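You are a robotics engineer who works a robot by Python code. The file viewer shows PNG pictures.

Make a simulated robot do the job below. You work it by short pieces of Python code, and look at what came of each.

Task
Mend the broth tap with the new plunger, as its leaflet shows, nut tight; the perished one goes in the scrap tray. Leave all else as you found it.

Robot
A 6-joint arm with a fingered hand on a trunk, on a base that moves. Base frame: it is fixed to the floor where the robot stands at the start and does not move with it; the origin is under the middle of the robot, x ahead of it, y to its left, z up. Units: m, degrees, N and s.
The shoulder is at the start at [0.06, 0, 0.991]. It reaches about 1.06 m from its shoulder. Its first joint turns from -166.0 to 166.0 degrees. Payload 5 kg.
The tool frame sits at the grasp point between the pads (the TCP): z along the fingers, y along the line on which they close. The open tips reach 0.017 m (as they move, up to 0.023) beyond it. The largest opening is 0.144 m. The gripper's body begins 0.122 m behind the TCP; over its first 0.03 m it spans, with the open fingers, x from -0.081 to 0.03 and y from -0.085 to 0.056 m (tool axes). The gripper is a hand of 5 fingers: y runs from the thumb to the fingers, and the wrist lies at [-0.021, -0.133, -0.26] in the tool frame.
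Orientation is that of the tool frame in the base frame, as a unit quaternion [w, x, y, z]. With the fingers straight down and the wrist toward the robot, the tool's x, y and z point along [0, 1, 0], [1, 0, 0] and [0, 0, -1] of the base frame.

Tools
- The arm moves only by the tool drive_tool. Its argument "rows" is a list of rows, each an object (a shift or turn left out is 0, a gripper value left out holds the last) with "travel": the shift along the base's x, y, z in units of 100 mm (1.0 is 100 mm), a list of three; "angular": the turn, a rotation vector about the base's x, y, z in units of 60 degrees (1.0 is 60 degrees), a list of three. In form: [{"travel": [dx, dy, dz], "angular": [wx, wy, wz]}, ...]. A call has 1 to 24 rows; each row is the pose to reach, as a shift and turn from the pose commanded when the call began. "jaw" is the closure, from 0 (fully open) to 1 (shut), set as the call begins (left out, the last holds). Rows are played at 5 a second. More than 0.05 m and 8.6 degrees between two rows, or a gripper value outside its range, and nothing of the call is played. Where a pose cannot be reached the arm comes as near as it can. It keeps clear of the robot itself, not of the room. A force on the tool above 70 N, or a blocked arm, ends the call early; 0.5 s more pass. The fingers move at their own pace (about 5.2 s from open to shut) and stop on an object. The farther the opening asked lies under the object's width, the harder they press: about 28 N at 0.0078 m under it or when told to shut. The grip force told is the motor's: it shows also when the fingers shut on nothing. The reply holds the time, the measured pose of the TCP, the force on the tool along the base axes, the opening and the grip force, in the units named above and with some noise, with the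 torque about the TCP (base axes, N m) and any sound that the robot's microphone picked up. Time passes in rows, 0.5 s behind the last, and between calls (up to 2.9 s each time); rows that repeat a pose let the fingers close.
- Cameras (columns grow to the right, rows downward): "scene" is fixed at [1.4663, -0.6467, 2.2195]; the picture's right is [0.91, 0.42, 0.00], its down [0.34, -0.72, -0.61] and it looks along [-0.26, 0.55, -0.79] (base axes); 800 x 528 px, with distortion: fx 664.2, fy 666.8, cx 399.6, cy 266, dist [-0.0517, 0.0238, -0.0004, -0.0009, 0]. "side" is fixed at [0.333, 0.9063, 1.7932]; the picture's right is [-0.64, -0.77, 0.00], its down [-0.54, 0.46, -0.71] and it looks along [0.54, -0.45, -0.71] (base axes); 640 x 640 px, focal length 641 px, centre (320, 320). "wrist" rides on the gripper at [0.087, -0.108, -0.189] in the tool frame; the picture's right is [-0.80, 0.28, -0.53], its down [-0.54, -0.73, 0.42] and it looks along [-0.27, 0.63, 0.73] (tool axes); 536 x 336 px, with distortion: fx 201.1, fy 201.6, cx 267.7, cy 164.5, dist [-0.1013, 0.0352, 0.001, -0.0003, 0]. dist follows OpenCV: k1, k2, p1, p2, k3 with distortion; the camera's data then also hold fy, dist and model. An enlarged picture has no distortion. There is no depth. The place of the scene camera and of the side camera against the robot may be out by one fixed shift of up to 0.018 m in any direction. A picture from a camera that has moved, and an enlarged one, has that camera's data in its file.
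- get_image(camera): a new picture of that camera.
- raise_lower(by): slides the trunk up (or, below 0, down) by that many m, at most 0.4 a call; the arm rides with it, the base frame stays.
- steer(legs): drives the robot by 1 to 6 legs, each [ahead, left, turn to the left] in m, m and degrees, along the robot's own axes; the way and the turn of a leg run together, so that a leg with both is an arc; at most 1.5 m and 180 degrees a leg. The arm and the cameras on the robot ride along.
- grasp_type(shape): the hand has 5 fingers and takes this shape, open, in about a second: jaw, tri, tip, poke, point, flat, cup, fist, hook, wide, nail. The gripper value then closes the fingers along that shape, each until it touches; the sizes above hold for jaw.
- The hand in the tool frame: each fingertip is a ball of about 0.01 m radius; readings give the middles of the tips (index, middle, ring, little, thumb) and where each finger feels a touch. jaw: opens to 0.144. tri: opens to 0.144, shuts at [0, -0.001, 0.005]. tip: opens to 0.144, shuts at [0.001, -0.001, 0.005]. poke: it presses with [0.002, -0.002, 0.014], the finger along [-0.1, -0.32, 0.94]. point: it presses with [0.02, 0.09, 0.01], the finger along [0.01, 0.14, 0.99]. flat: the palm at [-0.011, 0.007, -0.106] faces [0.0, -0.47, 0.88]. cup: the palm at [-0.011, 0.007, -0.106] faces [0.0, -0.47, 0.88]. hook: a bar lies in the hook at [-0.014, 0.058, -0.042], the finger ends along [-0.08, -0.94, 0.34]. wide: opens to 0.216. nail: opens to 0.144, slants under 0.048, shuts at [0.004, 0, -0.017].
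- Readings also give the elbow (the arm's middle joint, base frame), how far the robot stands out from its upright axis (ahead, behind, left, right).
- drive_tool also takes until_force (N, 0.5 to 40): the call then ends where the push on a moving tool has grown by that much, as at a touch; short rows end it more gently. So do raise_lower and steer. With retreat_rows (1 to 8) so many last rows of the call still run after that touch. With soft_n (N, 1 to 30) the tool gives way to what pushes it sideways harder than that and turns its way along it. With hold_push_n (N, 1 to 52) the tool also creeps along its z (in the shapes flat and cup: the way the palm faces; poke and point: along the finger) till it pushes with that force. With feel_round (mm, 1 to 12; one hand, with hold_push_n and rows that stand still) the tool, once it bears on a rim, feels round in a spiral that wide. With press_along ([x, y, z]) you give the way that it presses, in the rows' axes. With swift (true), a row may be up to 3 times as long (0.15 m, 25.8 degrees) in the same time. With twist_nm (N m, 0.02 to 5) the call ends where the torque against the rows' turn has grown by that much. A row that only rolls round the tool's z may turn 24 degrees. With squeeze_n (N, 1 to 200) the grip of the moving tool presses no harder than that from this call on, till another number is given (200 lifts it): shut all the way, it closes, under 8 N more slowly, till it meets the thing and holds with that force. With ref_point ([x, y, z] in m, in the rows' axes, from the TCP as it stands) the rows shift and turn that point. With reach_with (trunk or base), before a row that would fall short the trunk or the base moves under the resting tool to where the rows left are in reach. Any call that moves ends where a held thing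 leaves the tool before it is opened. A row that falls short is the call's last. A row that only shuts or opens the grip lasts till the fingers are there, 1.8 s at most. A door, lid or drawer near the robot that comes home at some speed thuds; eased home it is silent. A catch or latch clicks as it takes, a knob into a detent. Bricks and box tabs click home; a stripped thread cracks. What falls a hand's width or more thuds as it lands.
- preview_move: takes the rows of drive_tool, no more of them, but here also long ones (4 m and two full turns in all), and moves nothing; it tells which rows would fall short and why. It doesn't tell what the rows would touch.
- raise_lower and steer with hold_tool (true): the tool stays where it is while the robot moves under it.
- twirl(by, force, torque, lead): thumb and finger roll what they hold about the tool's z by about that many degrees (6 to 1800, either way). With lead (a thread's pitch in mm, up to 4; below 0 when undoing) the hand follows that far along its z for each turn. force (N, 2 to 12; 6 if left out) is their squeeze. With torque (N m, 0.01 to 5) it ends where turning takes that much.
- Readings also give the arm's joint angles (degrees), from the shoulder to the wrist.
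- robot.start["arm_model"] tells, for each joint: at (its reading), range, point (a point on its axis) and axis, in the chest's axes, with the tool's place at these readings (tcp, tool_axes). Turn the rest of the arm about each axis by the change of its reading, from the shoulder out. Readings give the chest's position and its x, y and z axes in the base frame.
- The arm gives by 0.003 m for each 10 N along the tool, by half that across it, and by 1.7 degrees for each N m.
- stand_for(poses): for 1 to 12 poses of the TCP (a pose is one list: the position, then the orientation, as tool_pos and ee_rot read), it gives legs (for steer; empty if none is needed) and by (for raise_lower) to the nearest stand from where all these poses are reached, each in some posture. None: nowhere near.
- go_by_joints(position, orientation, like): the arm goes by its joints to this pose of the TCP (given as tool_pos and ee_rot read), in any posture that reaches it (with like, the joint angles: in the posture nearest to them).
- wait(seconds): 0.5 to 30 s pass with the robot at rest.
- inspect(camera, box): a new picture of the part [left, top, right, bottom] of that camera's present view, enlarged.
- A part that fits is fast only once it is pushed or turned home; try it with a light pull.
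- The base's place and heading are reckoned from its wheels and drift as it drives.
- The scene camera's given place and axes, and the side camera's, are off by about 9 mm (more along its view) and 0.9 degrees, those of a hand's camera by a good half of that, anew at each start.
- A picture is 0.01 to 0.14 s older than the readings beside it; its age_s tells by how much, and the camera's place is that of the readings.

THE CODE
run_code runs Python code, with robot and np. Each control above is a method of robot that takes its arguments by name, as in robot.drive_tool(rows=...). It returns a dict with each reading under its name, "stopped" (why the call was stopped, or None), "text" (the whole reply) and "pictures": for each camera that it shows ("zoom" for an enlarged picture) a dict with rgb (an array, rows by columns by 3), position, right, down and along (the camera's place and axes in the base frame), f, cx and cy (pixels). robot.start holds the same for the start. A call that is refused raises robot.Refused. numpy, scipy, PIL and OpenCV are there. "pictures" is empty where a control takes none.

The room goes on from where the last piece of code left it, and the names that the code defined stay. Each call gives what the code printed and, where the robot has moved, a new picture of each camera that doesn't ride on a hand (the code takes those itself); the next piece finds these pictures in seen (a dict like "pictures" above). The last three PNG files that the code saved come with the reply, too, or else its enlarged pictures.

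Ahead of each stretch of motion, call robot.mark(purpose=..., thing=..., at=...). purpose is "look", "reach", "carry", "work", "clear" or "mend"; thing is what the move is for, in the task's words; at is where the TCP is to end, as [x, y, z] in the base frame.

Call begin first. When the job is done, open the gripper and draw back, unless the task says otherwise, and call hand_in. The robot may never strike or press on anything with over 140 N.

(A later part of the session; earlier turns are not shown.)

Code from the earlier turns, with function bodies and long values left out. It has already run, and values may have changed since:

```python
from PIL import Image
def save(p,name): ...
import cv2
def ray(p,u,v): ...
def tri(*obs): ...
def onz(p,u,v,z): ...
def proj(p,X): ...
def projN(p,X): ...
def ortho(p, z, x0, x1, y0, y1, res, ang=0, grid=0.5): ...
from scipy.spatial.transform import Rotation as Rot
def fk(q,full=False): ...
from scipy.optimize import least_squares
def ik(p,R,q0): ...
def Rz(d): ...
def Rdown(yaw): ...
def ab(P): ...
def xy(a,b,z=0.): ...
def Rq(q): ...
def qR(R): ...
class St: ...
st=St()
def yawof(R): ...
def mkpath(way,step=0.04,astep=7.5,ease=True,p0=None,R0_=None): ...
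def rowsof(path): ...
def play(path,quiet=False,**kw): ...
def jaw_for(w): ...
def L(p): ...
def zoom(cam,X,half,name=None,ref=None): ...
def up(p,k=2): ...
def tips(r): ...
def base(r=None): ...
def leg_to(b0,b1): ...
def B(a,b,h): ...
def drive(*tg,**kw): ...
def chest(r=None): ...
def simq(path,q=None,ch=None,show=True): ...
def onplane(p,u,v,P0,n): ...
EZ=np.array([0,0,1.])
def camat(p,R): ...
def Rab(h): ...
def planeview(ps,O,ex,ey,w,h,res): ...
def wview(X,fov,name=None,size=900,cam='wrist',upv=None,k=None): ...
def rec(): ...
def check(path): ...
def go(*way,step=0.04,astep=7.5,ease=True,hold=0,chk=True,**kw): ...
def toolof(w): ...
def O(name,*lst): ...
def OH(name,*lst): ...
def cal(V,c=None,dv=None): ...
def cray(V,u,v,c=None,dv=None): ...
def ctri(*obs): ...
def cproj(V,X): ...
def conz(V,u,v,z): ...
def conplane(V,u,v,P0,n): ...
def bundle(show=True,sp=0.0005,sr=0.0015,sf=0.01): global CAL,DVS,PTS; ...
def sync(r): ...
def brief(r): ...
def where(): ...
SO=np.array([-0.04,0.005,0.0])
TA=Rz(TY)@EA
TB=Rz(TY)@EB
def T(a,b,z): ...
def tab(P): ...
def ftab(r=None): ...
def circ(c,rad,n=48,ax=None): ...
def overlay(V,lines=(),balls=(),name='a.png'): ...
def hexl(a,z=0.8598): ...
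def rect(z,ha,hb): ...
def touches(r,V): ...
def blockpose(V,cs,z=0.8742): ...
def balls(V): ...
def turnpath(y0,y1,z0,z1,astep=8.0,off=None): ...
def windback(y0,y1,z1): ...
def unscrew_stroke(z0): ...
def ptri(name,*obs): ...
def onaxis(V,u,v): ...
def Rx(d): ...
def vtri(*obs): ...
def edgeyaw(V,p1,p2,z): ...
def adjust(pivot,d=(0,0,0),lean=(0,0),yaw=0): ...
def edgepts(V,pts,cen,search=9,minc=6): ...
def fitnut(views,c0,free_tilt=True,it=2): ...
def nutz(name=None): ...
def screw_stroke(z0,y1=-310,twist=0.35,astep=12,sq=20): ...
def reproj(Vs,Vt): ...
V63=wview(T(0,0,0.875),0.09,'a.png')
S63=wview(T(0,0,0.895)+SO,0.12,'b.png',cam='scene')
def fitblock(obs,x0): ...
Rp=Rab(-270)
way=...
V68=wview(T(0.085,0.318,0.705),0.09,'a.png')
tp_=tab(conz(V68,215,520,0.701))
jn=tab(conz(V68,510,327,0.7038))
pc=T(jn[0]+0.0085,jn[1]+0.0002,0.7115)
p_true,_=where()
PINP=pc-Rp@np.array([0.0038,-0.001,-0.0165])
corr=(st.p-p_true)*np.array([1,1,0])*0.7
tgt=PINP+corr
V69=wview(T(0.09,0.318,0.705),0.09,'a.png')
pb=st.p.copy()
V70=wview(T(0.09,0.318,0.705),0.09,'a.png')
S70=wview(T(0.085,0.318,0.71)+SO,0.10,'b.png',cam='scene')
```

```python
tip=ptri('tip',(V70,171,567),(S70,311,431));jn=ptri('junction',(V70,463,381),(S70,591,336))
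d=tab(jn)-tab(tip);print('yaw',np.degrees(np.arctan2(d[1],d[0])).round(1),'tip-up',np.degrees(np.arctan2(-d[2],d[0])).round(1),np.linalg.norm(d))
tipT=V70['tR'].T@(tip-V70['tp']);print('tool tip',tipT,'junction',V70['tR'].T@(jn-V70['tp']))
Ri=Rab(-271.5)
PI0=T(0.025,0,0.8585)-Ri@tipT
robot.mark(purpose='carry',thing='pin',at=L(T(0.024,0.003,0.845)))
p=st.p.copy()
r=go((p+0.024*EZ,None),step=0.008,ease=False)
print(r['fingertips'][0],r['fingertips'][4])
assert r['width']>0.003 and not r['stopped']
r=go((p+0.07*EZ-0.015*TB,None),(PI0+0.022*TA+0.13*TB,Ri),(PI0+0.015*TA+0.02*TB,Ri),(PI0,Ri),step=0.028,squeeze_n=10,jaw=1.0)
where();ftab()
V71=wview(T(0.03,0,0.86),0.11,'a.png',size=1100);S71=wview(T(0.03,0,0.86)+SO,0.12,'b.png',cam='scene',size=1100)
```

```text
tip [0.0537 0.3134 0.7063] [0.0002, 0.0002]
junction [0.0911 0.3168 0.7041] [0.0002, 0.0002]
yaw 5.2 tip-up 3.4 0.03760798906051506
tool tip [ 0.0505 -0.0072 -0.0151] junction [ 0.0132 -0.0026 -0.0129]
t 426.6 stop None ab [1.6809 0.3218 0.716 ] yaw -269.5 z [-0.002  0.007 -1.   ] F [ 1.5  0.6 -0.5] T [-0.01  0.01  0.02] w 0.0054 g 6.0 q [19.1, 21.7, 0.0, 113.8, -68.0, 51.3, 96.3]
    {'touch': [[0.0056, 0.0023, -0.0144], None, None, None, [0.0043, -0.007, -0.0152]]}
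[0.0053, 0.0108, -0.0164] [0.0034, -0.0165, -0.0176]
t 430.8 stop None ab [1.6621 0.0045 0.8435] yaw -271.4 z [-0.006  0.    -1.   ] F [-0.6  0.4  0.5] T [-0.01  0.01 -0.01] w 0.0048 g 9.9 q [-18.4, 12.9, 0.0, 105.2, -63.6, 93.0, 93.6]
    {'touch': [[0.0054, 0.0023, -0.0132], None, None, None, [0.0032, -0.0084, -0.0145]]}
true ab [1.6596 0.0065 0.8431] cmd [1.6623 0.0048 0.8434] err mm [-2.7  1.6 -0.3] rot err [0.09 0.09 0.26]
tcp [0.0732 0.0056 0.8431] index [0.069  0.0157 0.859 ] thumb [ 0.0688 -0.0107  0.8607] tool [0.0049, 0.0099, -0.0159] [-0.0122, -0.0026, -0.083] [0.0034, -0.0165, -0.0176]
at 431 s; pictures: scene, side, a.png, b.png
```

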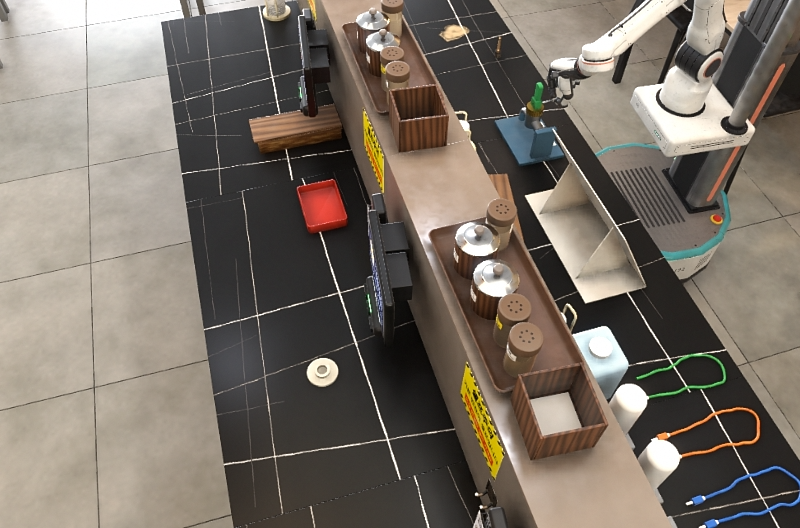

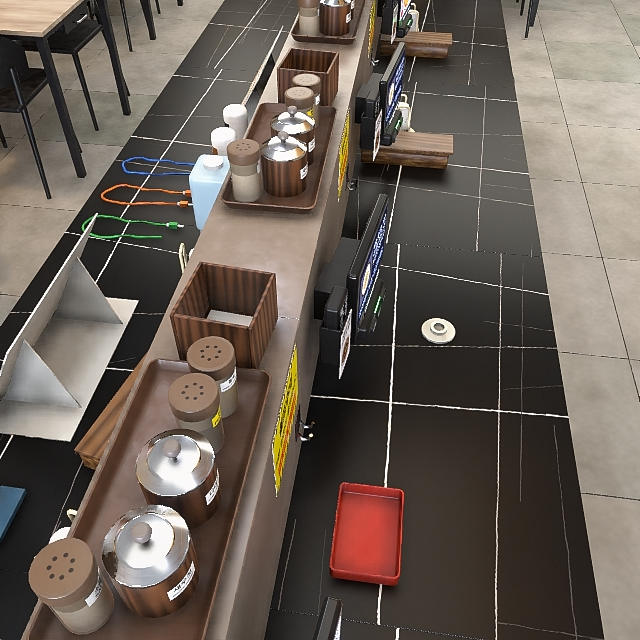

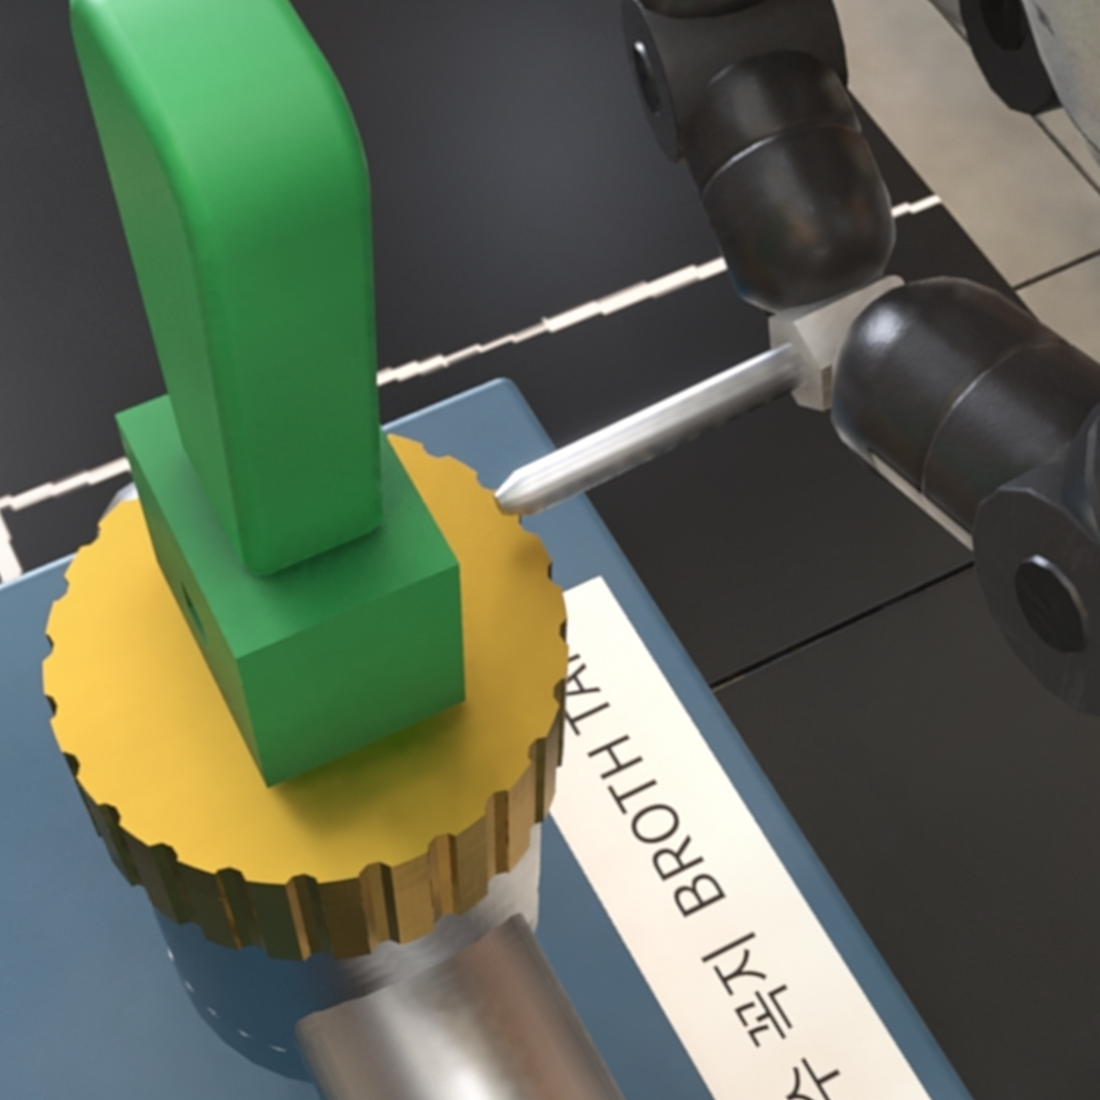

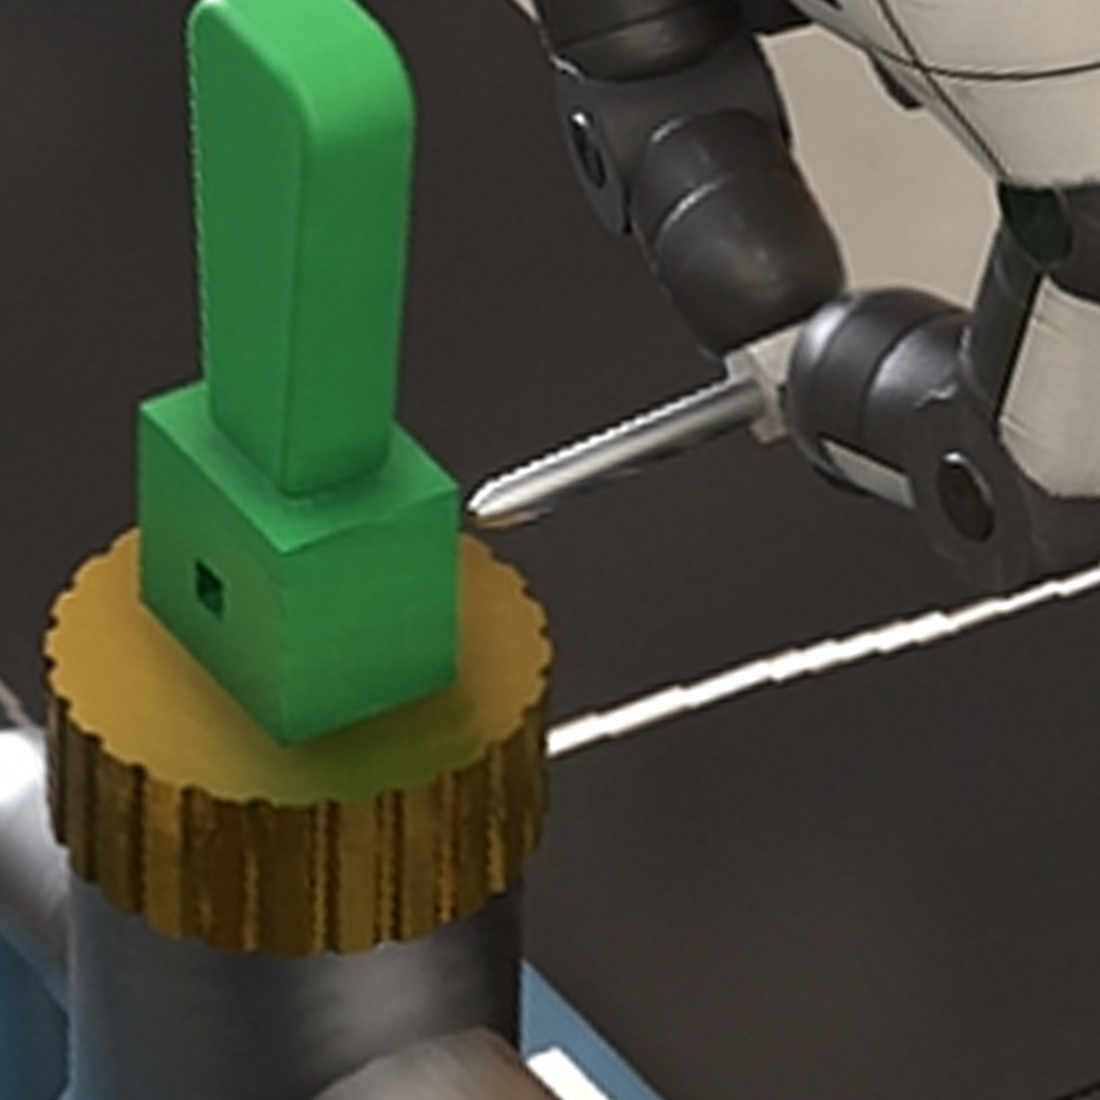

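```python
cs={(1,-1,1):((458,567),(458,487)),(-1,-1,1):((237,658),(283,553)),(-1,1,1):((115,415),(139,406)),(1,-1,0):((465,700),(456,679)),(-1,-1,0):((269,787),(285,746))}
for s,(u,v) in cs.items(): ptri(str(s),(V71,*u),(S71,*v))
x=fitblock([(V71,s,u) for s,(u,v) in cs.items()]+[(S71,s,v) for s,(u,v) in cs.items()]+[(S71,(-1,1,0),(139,598))],[0,0,0.845])
tip=ptri('tip',(V71,499,503),(S71,470,515));jn=ptri('junction',(V71,790,366),(S71,755,397))
d=tab(jn)-tab(tip);print('yaw',np.degrees(np.arctan2(d[1],d[0])).round(1),'tip-up',np.degrees(np.arctan2(-d[2],d[0])).round(1),np.linalg.norm(d))
print('tool tip',V71['tR'].T@(tip-V71['tp']),'junction',V71['tR'].T@(jn-V71['tp']))
ptri('hole',(V71,193,613),(S71,209,589))
def crop(V,c,r=60,k=7):
    im=cv2.resize(V['rgb'][c[1]-r:c[1]+r,c[0]-r:c[0]+r],None,fx=k,fy=k,interpolation=cv2.INTER_CUBIC);cv2.drawMarker(im,(r*k,r*k),(255,0,255),cv2.MARKER_CROSS,14,1);return im
Image.fromarray(np.vstack([np.hstack([crop(V71,(499,503),50,6),crop(V71,(790,366),50,6)]),np.hstack([crop(S71,(470,515),50,6),crop(S71,(755,397),50,6)])])).save('a.png')
```

```text
(1, -1, 1) [ 0.012  -0.0125  0.8717] [0.0007, 0.0007]
(-1, -1, 1) [-0.0101 -0.0123  0.8718] [0.0007, 0.0007]
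(-1, 1, 1) [-0.0103  0.0174  0.8725] [0.0008, 0.0008]
(1, -1, 0) [ 0.0122 -0.012   0.8444] [0.0006, 0.0006]
(-1, -1, 0) [-0.0099 -0.0122  0.8447] [0.0008, 0.0008]
bottom [0.0001 0.0006 0.8497] lean a,b [-0.6 -0.9] yaw -0.2 dz scene -0.0032 rms 2.9
tip [0.0245 0.0046 0.851 ] [0.0005, 0.0005]
junction [0.0629 0.007  0.8499] [0.0007, 0.0007]
yaw 3.5 tip-up 1.7 0.03850017870714473
tool tip [ 0.0486 -0.004  -0.0078] junction [ 0.0104  0.0007 -0.0067]
hole [-0.0103  0.0031  0.8565] [0.0008, 0.0008]
at 431 s; pictures: a.png
```

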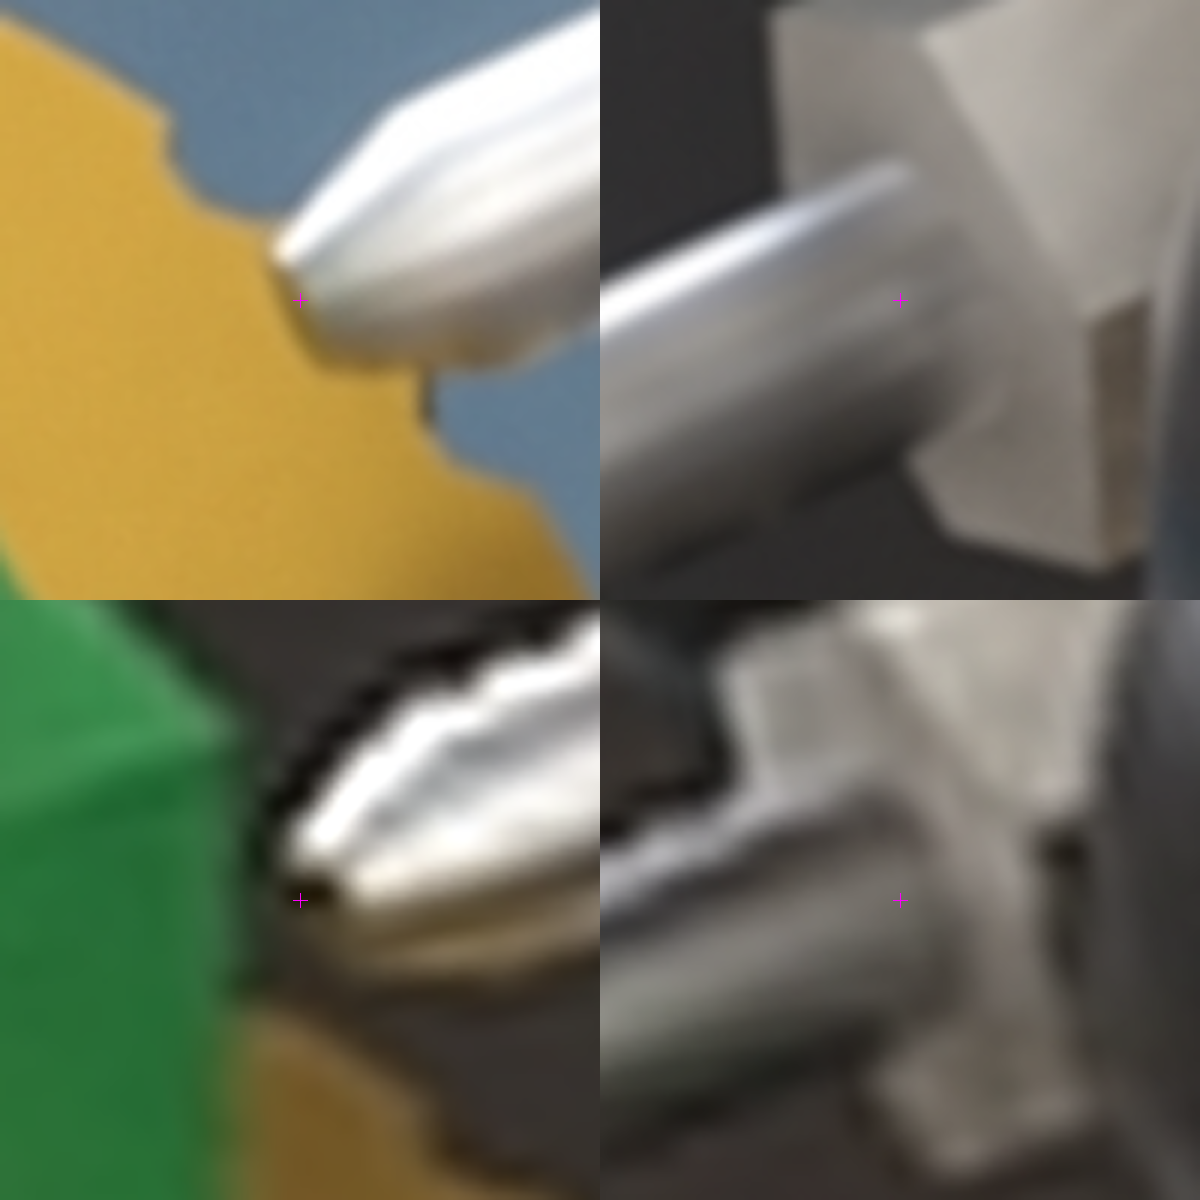

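```python
def rayres(V,uv,X,dv=None):
    o,d=cray(V,*uv,dv=dv if V['cam']=='wrist' else None);e=(X-o)-d*((X-o)@d)
    return np.array([e@V['right'],e@V['down']])
def pinfit(Vw,Vs,bw,bs,pw,ps,prior_y=0.0007,show=True):
    def blk(x,s):
        R=Rot.from_rotvec(x[3]*TA+x[4]*TB+x[5]*EZ).as_matrix()
        return T(*x[:3])+R@(s[0]*0.011*TA+s[1]*0.015*TB+s[2]*0.0273*EZ)
    def pin(x,s):
        d=-TA-x[15]*TB+x[16]*EZ;d/=np.linalg.norm(d);return T(*x[12:15])+s*x[17]*d
    def tool(x,X):
        return Rot.from_rotvec(x[9:12]).inv().apply(Vw['tR'].T@(X-Vw['tp'])-x[6:9])
    def f(x):
        dv=x[6:12];r=[]
        r+=[rayres(Vw,uv,blk(x,s),dv)/0.00012 for s,uv in bw.items()]+[rayres(Vs,uv,blk(x,s))/0.00018 for s,uv in bs.items()]
        r+=[rayres(Vw,uv,pin(x,s),dv)/0.00012 for s,uv in pw.items()]+[rayres(Vs,uv,pin(x,s))/0.00018 for s,uv in ps.items()]
        hc=tool(x,pin(x,-0.0075/0.0375));ym=Vw['tips'][[0,4],1].mean()
        r.append(np.r_[x[0]/0.0005,x[1]/0.0005,(x[2]-0.8455)/0.001,x[3:5]/0.02,dv[:3]/0.002,dv[3:]/0.005,(x[17]-0.0375)/0.0004,(hc[1]-ym-0.0005)/prior_y])
        return np.concatenate(r)
    j0=tab(Vw['tp']+Vw['tR']@np.array([0.013,-0.003,-0.013]))
    s=least_squares(f,np.r_[0,0,0.8455,0,0,0,np.zeros(6),j0,0,0,0.0375],x_scale=[.001]*3+[.02]*3+[.001]*3+[.005]*3+[.001]*3+[.02]*2+[.001]);x=s.x
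    sd=np.sqrt(np.diag(np.linalg.inv(s.jac.T@s.jac)))
    if show:
        print('block',x[:3].round(4),np.degrees(x[3:6]).round(1),'cam dv',(x[6:9]*1000).round(1),np.degrees(x[9:12]).round(2),'chi',np.sqrt(np.mean(s.fun**2)).round(2))
        print('junction',x[12:15].round(4),'tip',tab(pin(x,1)),'yaw,tip-up',np.degrees(x[15:17]).round(1),'sd',(sd[12:15]*1000).round(1),np.degrees(sd[15:17]).round(1),'len',x[17].round(4))
        print('tool junction',tool(x,pin(x,0)).round(4),'tip',tool(x,pin(x,1)).round(4))
    return x,tab(pin(x,1)),blk
bw={s:u for s,(u,v) in cs.items()};bs={s:v for s,(u,v) in cs.items()};bs[(-1,1,0)]=(139,598)
for py in (0.0007,0.01):
    x,tipc,blk=pinfit(V71,S71,bw,bs,{1:(499,504),0:(796,364.5)},{1:(471.5,515),0:(754.5,397)},py)
print('hole on far face',tab(conplane(S71,209,589,blk(x,(-1,0,0.5)),TA)),'block mid',tab(blk(x,(-1,0,0.5))),tab(blk(x,(1,0,0.5))))
# hole height in the block from the earlier, well-conditioned view
xx=fitblock([(V63,(1,-1,0),(365,470)),(V63,(-1,-1,0),(222,326)),(V63,(1,1,0),(594,301)),(V63,(1,-1,1),(362,315)),(V63,(-1,-1,1),(204,165)),
 (S63,(1,-1,0),(538,502)),(S63,(-1,-1,0),(397,556)),(S63,(-1,1,0),(278,441)),(S63,(1,-1,1),(537,342)),(S63,(-1,-1,1),(394,395)),(S63,(-1,1,1),(276,281))],[0,0,0.875])
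print('hole rel',[tab(conplane(V63,*uv,T(xx[0]+0.011,0,0.89),TA))-xx[:3] for uv in ((462,321),(507,289),(506,320),(462,352))])
print('stem hole',[tab(conplane(V63,*uv,T(0.0038,0,0.86),TA)) for uv in ((433,474),(479,442),(478,470),(434,502))])
```

```text
block [0.0002 0.0003 0.8466] [ 0.7 -0.3 -0. ] cam dv [ 0.1 -2.1  0. ] [ 0.11  0.09 -0.19] chi 0.72
junction [0.0603 0.0019 0.8547] tip [0.023  0.0008 0.8541] yaw,tip-up [ 1.7 -0.9] sd [0.4 0.6 0.6] [0.7 0.9] len 0.0373
tool junction [ 0.0126 -0.0023 -0.0115] tip [ 0.0498 -0.0056 -0.0108]
block [0.0002 0.0003 0.8466] [ 0.8 -0.4  0. ] cam dv [ 0.1 -2.1 -0.4] [ 0.05  0.01 -0.28] chi 0.64
junction [0.0608 0.0027 0.8539] tip [0.0232 0.0011 0.8538] yaw,tip-up [ 2.3 -0.2] sd [0.5 0.7 0.7] [0.7 0.9] len 0.0377
tool junction [ 0.0121 -0.0015 -0.0104] tip [ 0.0496 -0.0052 -0.0102]
hole on far face [-0.0109  0.0007  0.8579] block mid [-0.0109  0.0001  0.8602] [0.0111 0.0001 0.8603]
bottom [-0.004  -0.0003  0.8795] lean a,b [-0.8  0.3] yaw 0.9 dz scene 0.0003 rms 1.4
hole rel [array([ 0.011 , -0.0025,  0.0144]), array([0.011 , 0.0032, 0.0144]), array([0.011 , 0.0033, 0.0088]), array([ 0.011 , -0.0024,  0.0087])]
stem hole [array([ 0.0038, -0.0034,  0.8605]), array([0.0038, 0.0031, 0.8601]), array([0.0038, 0.0031, 0.854 ]), array([ 0.0038, -0.0031,  0.8541])]
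at 431 s; pictures: none, as the robot has not moved
```

```python
p,R=adjust(tipc,d=(-0.007,-0.0004,0.0037),lean=(-0.7,0),yaw=-1.8)
r=go((p,R),step=0.004)
where();ftab()
V72=wview(T(0.025,0,0.86),0.10,'a.png',size=1100);S72=wview(T(0.03,0,0.86)+SO,0.12,'b.png',cam='scene',size=1100)
```

```text
t 431.7 stop None ab [1.6537 0.003  0.8466] yaw -273.2 z [-0.011  0.005 -1.   ] F [ 0.2 -0.7  0.3] T [ 0.01 -0.02 -0.02] w 0.0048 g 10.5 q [-18.5, 14.2, 0.0, 103.1, -64.1, 94.9, 94.0]
    {'touch': [[0.0055, 0.0032, -0.0138], None, None, None, [0.0036, -0.0077, -0.0156]]}
true ab [1.6521 0.0024 0.8462] cmd [1.6553 0.0025 0.8465] err mm [-3.3 -0.1 -0.3] rot err [ 0.29 -0.18  0.21]
tcp [0.0655 0.0019 0.8462] index [0.0617 0.0121 0.8621] thumb [ 0.0607 -0.0143  0.8637] tool [0.0049, 0.0099, -0.0159] [-0.0122, -0.0026, -0.083] [0.0034, -0.0165, -0.0176]
at 432 s; pictures: scene, side, a.png, b.png
```

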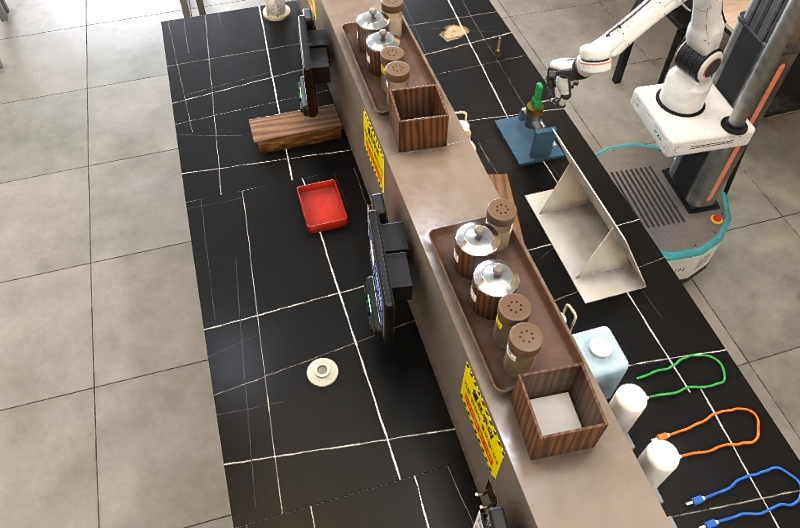

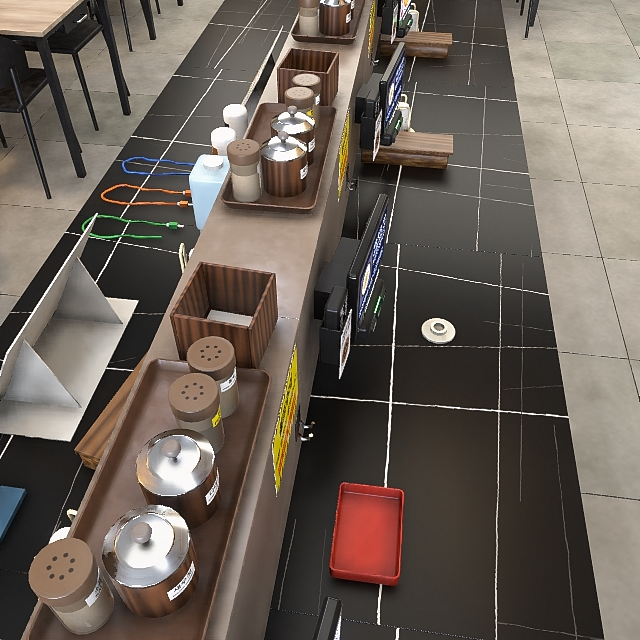

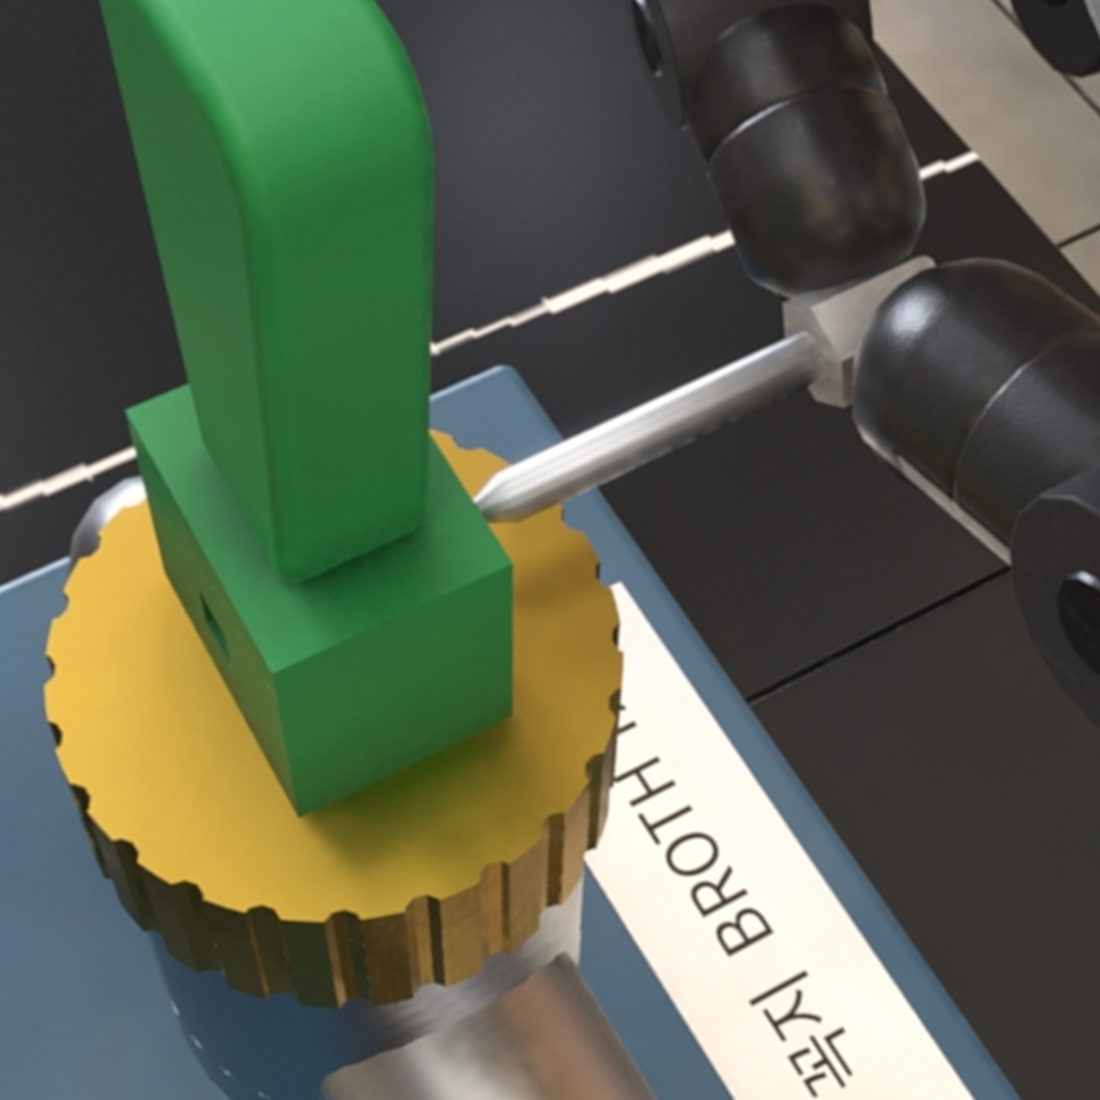

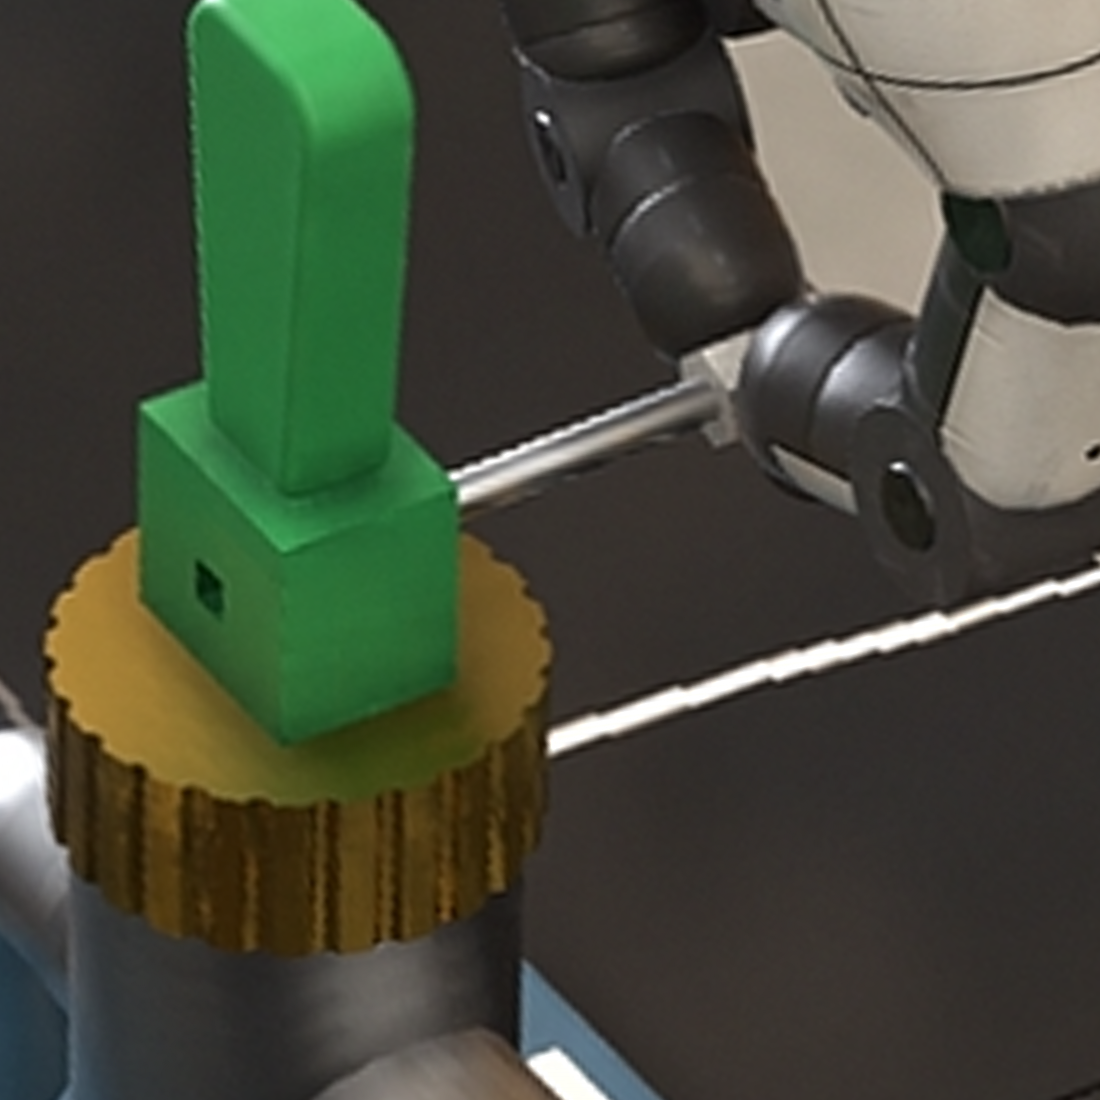

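```python
bw={(1,-1,1):(511,562),(-1,-1,1):(274,673),(-1,1,1):(125,412),(1,-1,0):(513,714),(-1,-1,0):(302,817)}
X71=x.copy()
def camfit(Vw,bw,xb):
    f=lambda dv: np.concatenate([rayres(Vw,uv,blk(xb,s),dv)/0.00012 for s,uv in bw.items()]+[dv[:3]/0.002,dv[3:]/0.005])
    s=least_squares(f,np.zeros(6),x_scale=.001);print('dv',(s.x[:3]*1000).round(1),np.degrees(s.x[3:]).round(2),np.sqrt(np.mean(s.fun**2)).round(2));return s.x
dv=camfit(V72,bw,X71)
def toolpt(V,dv,q): return V['tp']+V['tR']@(Rot.from_rotvec(dv[3:]).apply(q)+dv[:3])
JT=np.array([0.0126,-0.0023,-0.0115]);TT=np.array([0.0498,-0.0056,-0.0108])
print('junction',tab(toolpt(V72,dv,JT)),'tip',tab(toolpt(V72,dv,TT)))
H0=T(0,0.0005,0.858)
def offaxis(V,uv,dv=None):
    o,d=cray(V,*uv,dv=dv);n=np.cross(TA,d);n/=np.linalg.norm(n);return round((o-H0)@n*1000,2),(round(n@TB,2),round(n[2],2))
print('wrist tip',offaxis(V72,(479,509),dv),'junction',offaxis(V72,(812,355),dv),'far hole',offaxis(V72,(215,627),dv))
print('scene shaft',offaxis(S72,(470,489)),'junction',offaxis(S72,(708,400)),'far hole',offaxis(S72,(209,589)))
overlay(S72,[[H0+a*TA+z*EZ+z*0.87*TB for a in(-0.011,0.06)] for z in(-0.00174,0,0.00174)],name='b.png')
im=np.array(Image.open('b.png'));Image.fromarray(cv2.resize(im[300:650,150:800],None,fx=2,fy=2,interpolation=cv2.INTER_CUBIC)).save('b.png')
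```

```text
dv [-0.5 -0.4 -0.2] [-0.25  0.16 -0.02] 0.44
junction [0.0533 0.0002 0.858 ] tip [0.0159 0.0004 0.8577]
wrist tip (np.float64(-0.16), (np.float64(0.86), np.float64(0.51))) junction (np.float64(-0.08), (np.float64(0.86), np.float64(0.51))) far hole (np.float64(0.11), (np.float64(0.86), np.float64(0.51)))
scene shaft (np.float64(0.11), (np.float64(0.68), np.float64(0.73))) junction (np.float64(-0.07), (np.float64(0.68), np.float64(0.73))) far hole (np.float64(0.07), (np.float64(0.68), np.float64(0.73)))
at 432 s; pictures: b.png
```

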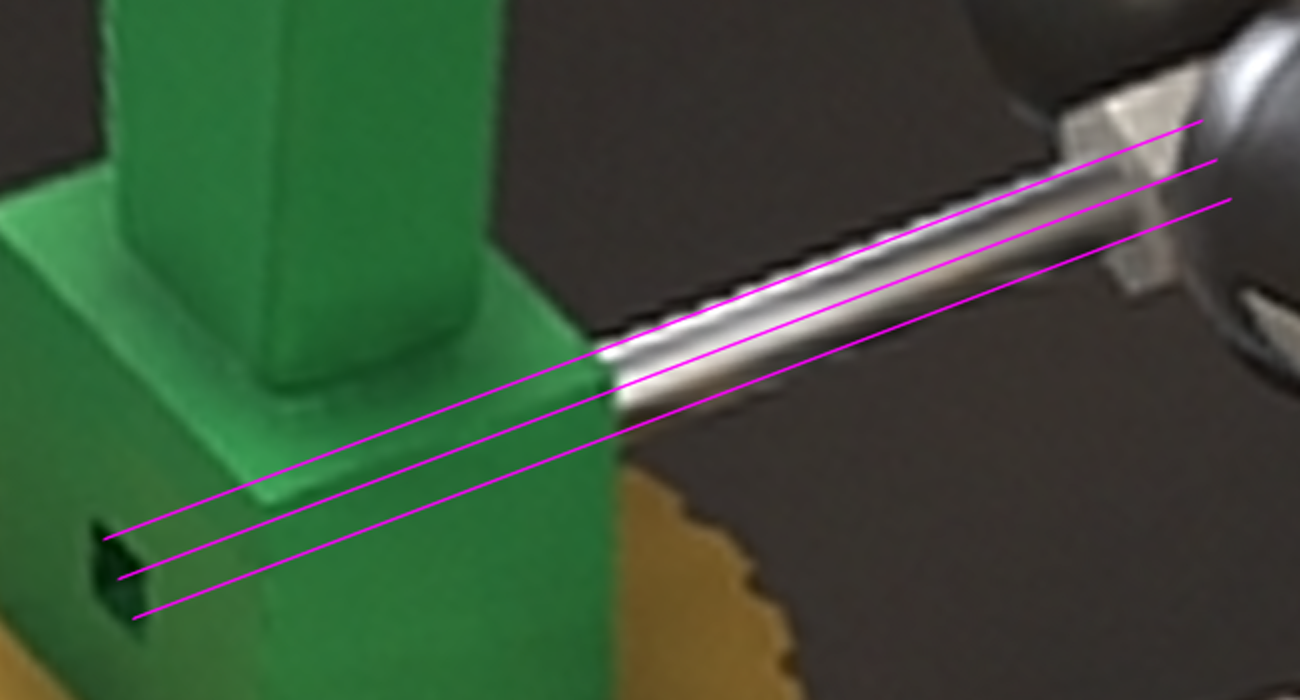

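```python
robot.mark(purpose='work',thing='pin',at=L(st.p-0.042*TA))
PIN_A=st.p.copy();Rins=st.R.copy()
r=go((PIN_A-0.014*TA,None),step=0.003,ease=False,until_force=2.5)
where();ftab()
V73=wview(T(0.02,0,0.86),0.10,'a.png',size=1100);S73=wview(T(0.03,0,0.86)+SO,0.12,None,cam='scene',size=1100)
overlay(S73,[[H0+a*TA for a in(-0.011,0.06)]],name='b.png')
```

```text
t 433.1 stop None ab [1.6403 0.0012 0.8453] yaw -273.2 z [-0.009  0.004 -1.   ] F [-0.8 -0.6 -0.6] T [-0.01 -0.    0.03] w 0.0048 g 9.8 q [-18.1, 16.2, 0.0, 100.4, -64.3, 95.5, 93.1]
    {'touch': [[0.0052, 0.0032, -0.0142], None, None, None, [0.0038, -0.009, -0.0151]]}
true ab [1.6399 0.0022 0.8466] cmd [1.6414 0.0019 0.8465] err mm [-1.5  0.2  0.1] rot err [ 0.25 -0.37  0.08]
tcp [0.0533 0.0021 0.8466] index [0.0495 0.0123 0.8625] thumb [ 0.0484 -0.0141  0.8641] tool [0.0049, 0.0099, -0.0159] [-0.0122, -0.0026, -0.083] [0.0034, -0.0165, -0.0176]
at 433 s; pictures: scene, side, a.png, b.png
```

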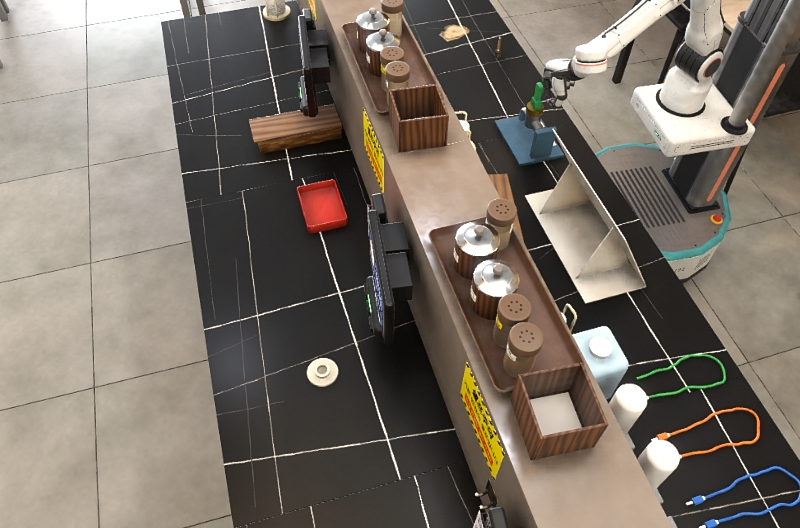

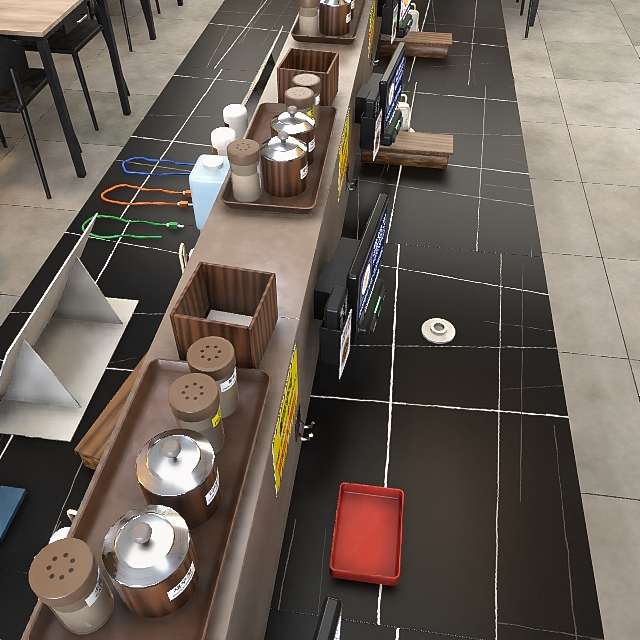

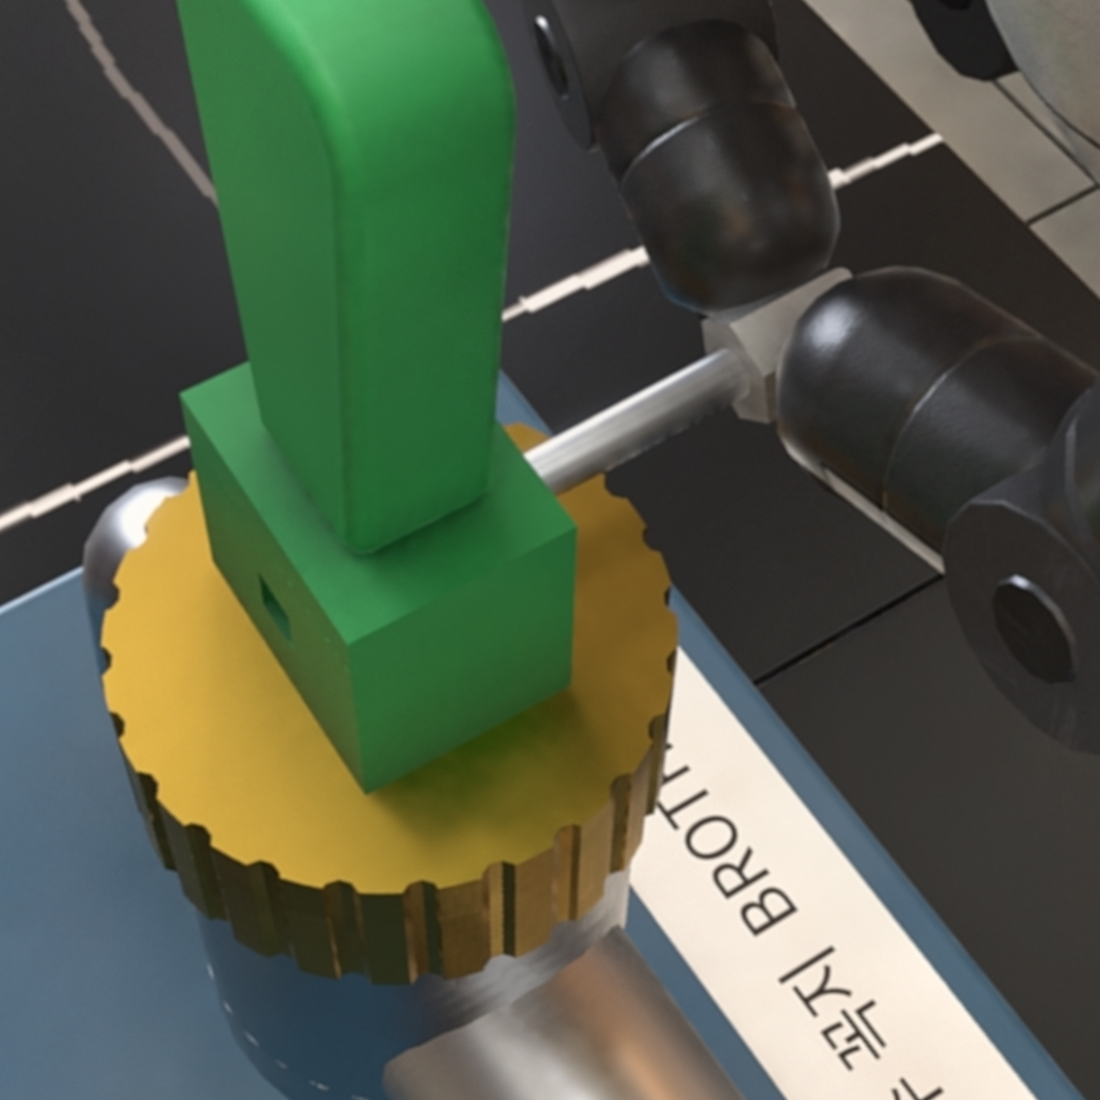

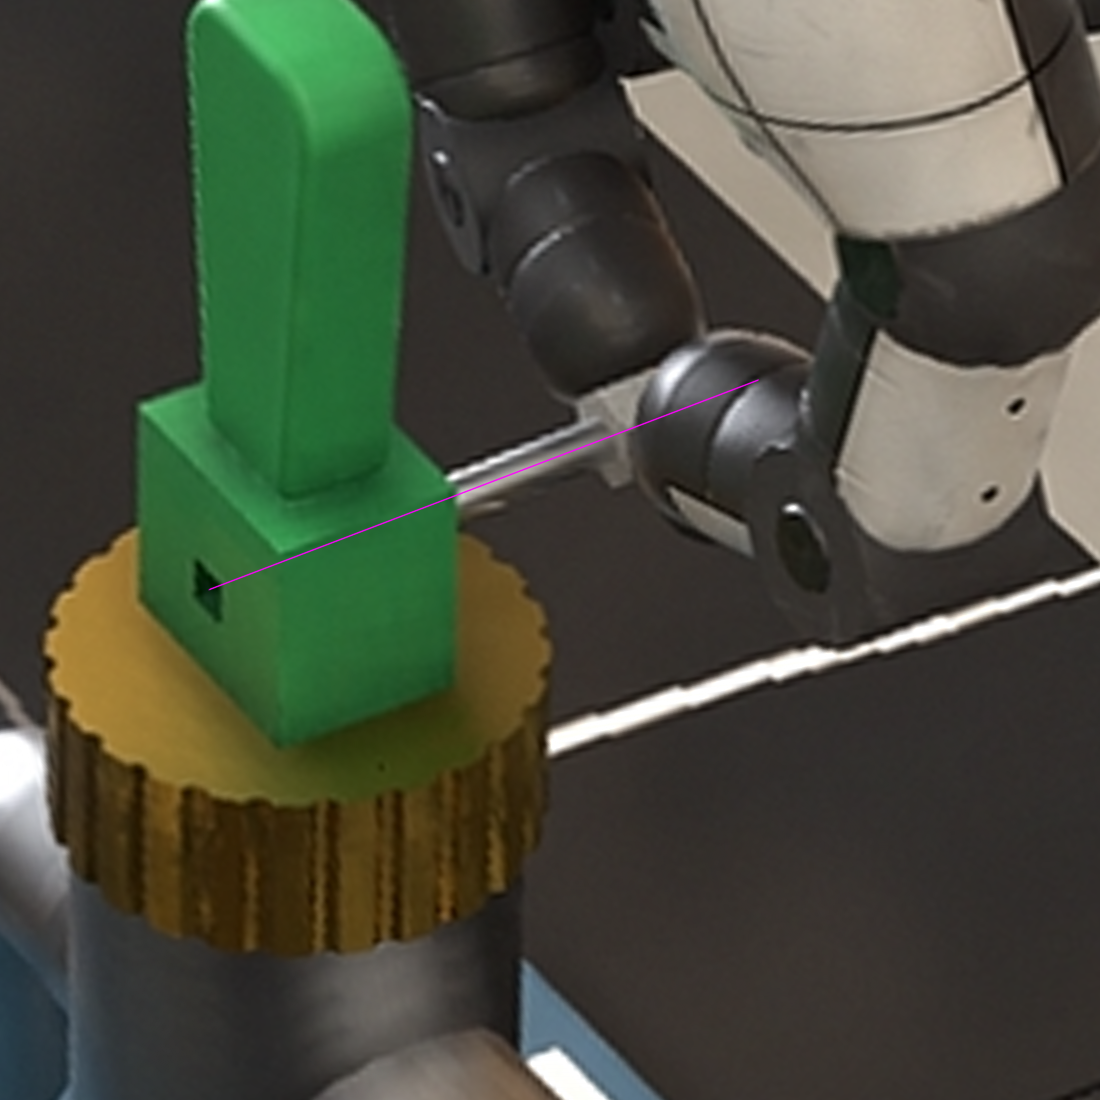

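```python
pe=PIN_A-0.047*TA+0.0004*EZ
r=go((pe,None),step=0.003,ease=False,until_force=4)
print(r['text'][-300:])
if r['stopped']:
    st.p=pe+((st.p-pe)@TA)*TA;st.R=Rins.copy()
where();ftab()
V74=wview(T(0.005,0,0.86),0.10,'a.png',size=1100);S74=wview(T(0.005,0,0.86)+SO,0.12,None,cam='scene',size=1100)
overlay(S74,[[H0+a*TA for a in(-0.0265,-0.011)]],name='b.png')
```

```text
t 436.2 stop stopped in row 12: the force on the tool changed by as much as was asked; the commanded pose now lies on the row's line, as far along as the tool got ab [1.6112 0.0009 0.8476] yaw -273.1 z [-0.014  0.002 -1.   ] F [3.2 0.3 1.2] T [-0.02  0.03  0.02] w 0.0036 g 10.0 q [-17.3, 20.5, 0.0, 94.4, -64.9, 96.7, 91.0]
    {'touch': [[0.0049, 0.0031, -0.0145], None, None, None, [0.0046, -0.0097, -0.0151]], 'stopped in row 12': "the force on the tool changed by as much as was asked; the commanded pose now lies on the row's line, as far along as the tool got"}
 0.319, 0.319]
chest position: [1.6425, 1.4835, 0.9278]
chest axes: [[-0.7622, -0.6473, -0.0009], [0.6473, -0.7622, -0.0007], [-0.0002, -0.0011, 1.0]]
stopped in row 12: the force on the tool changed by as much as was asked; the commanded pose now lies on the row's line, as far along as the tool got
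true ab [1.609  0.0019 0.8498] cmd [1.6112 0.0007 0.8469] err mm [-2.3  1.1  3. ] rot err [ 0.22 -0.06  0.17]
tcp [0.0224 0.003  0.8498] index [0.0187 0.0133 0.8658] thumb [ 0.0177 -0.0131  0.8674] tool [0.0049, 0.0099, -0.0159] [-0.0117, -0.0034, -0.0843] [0.0034, -0.0165, -0.0176]
at 436 s; pictures: scene, side, a.png, b.png
```

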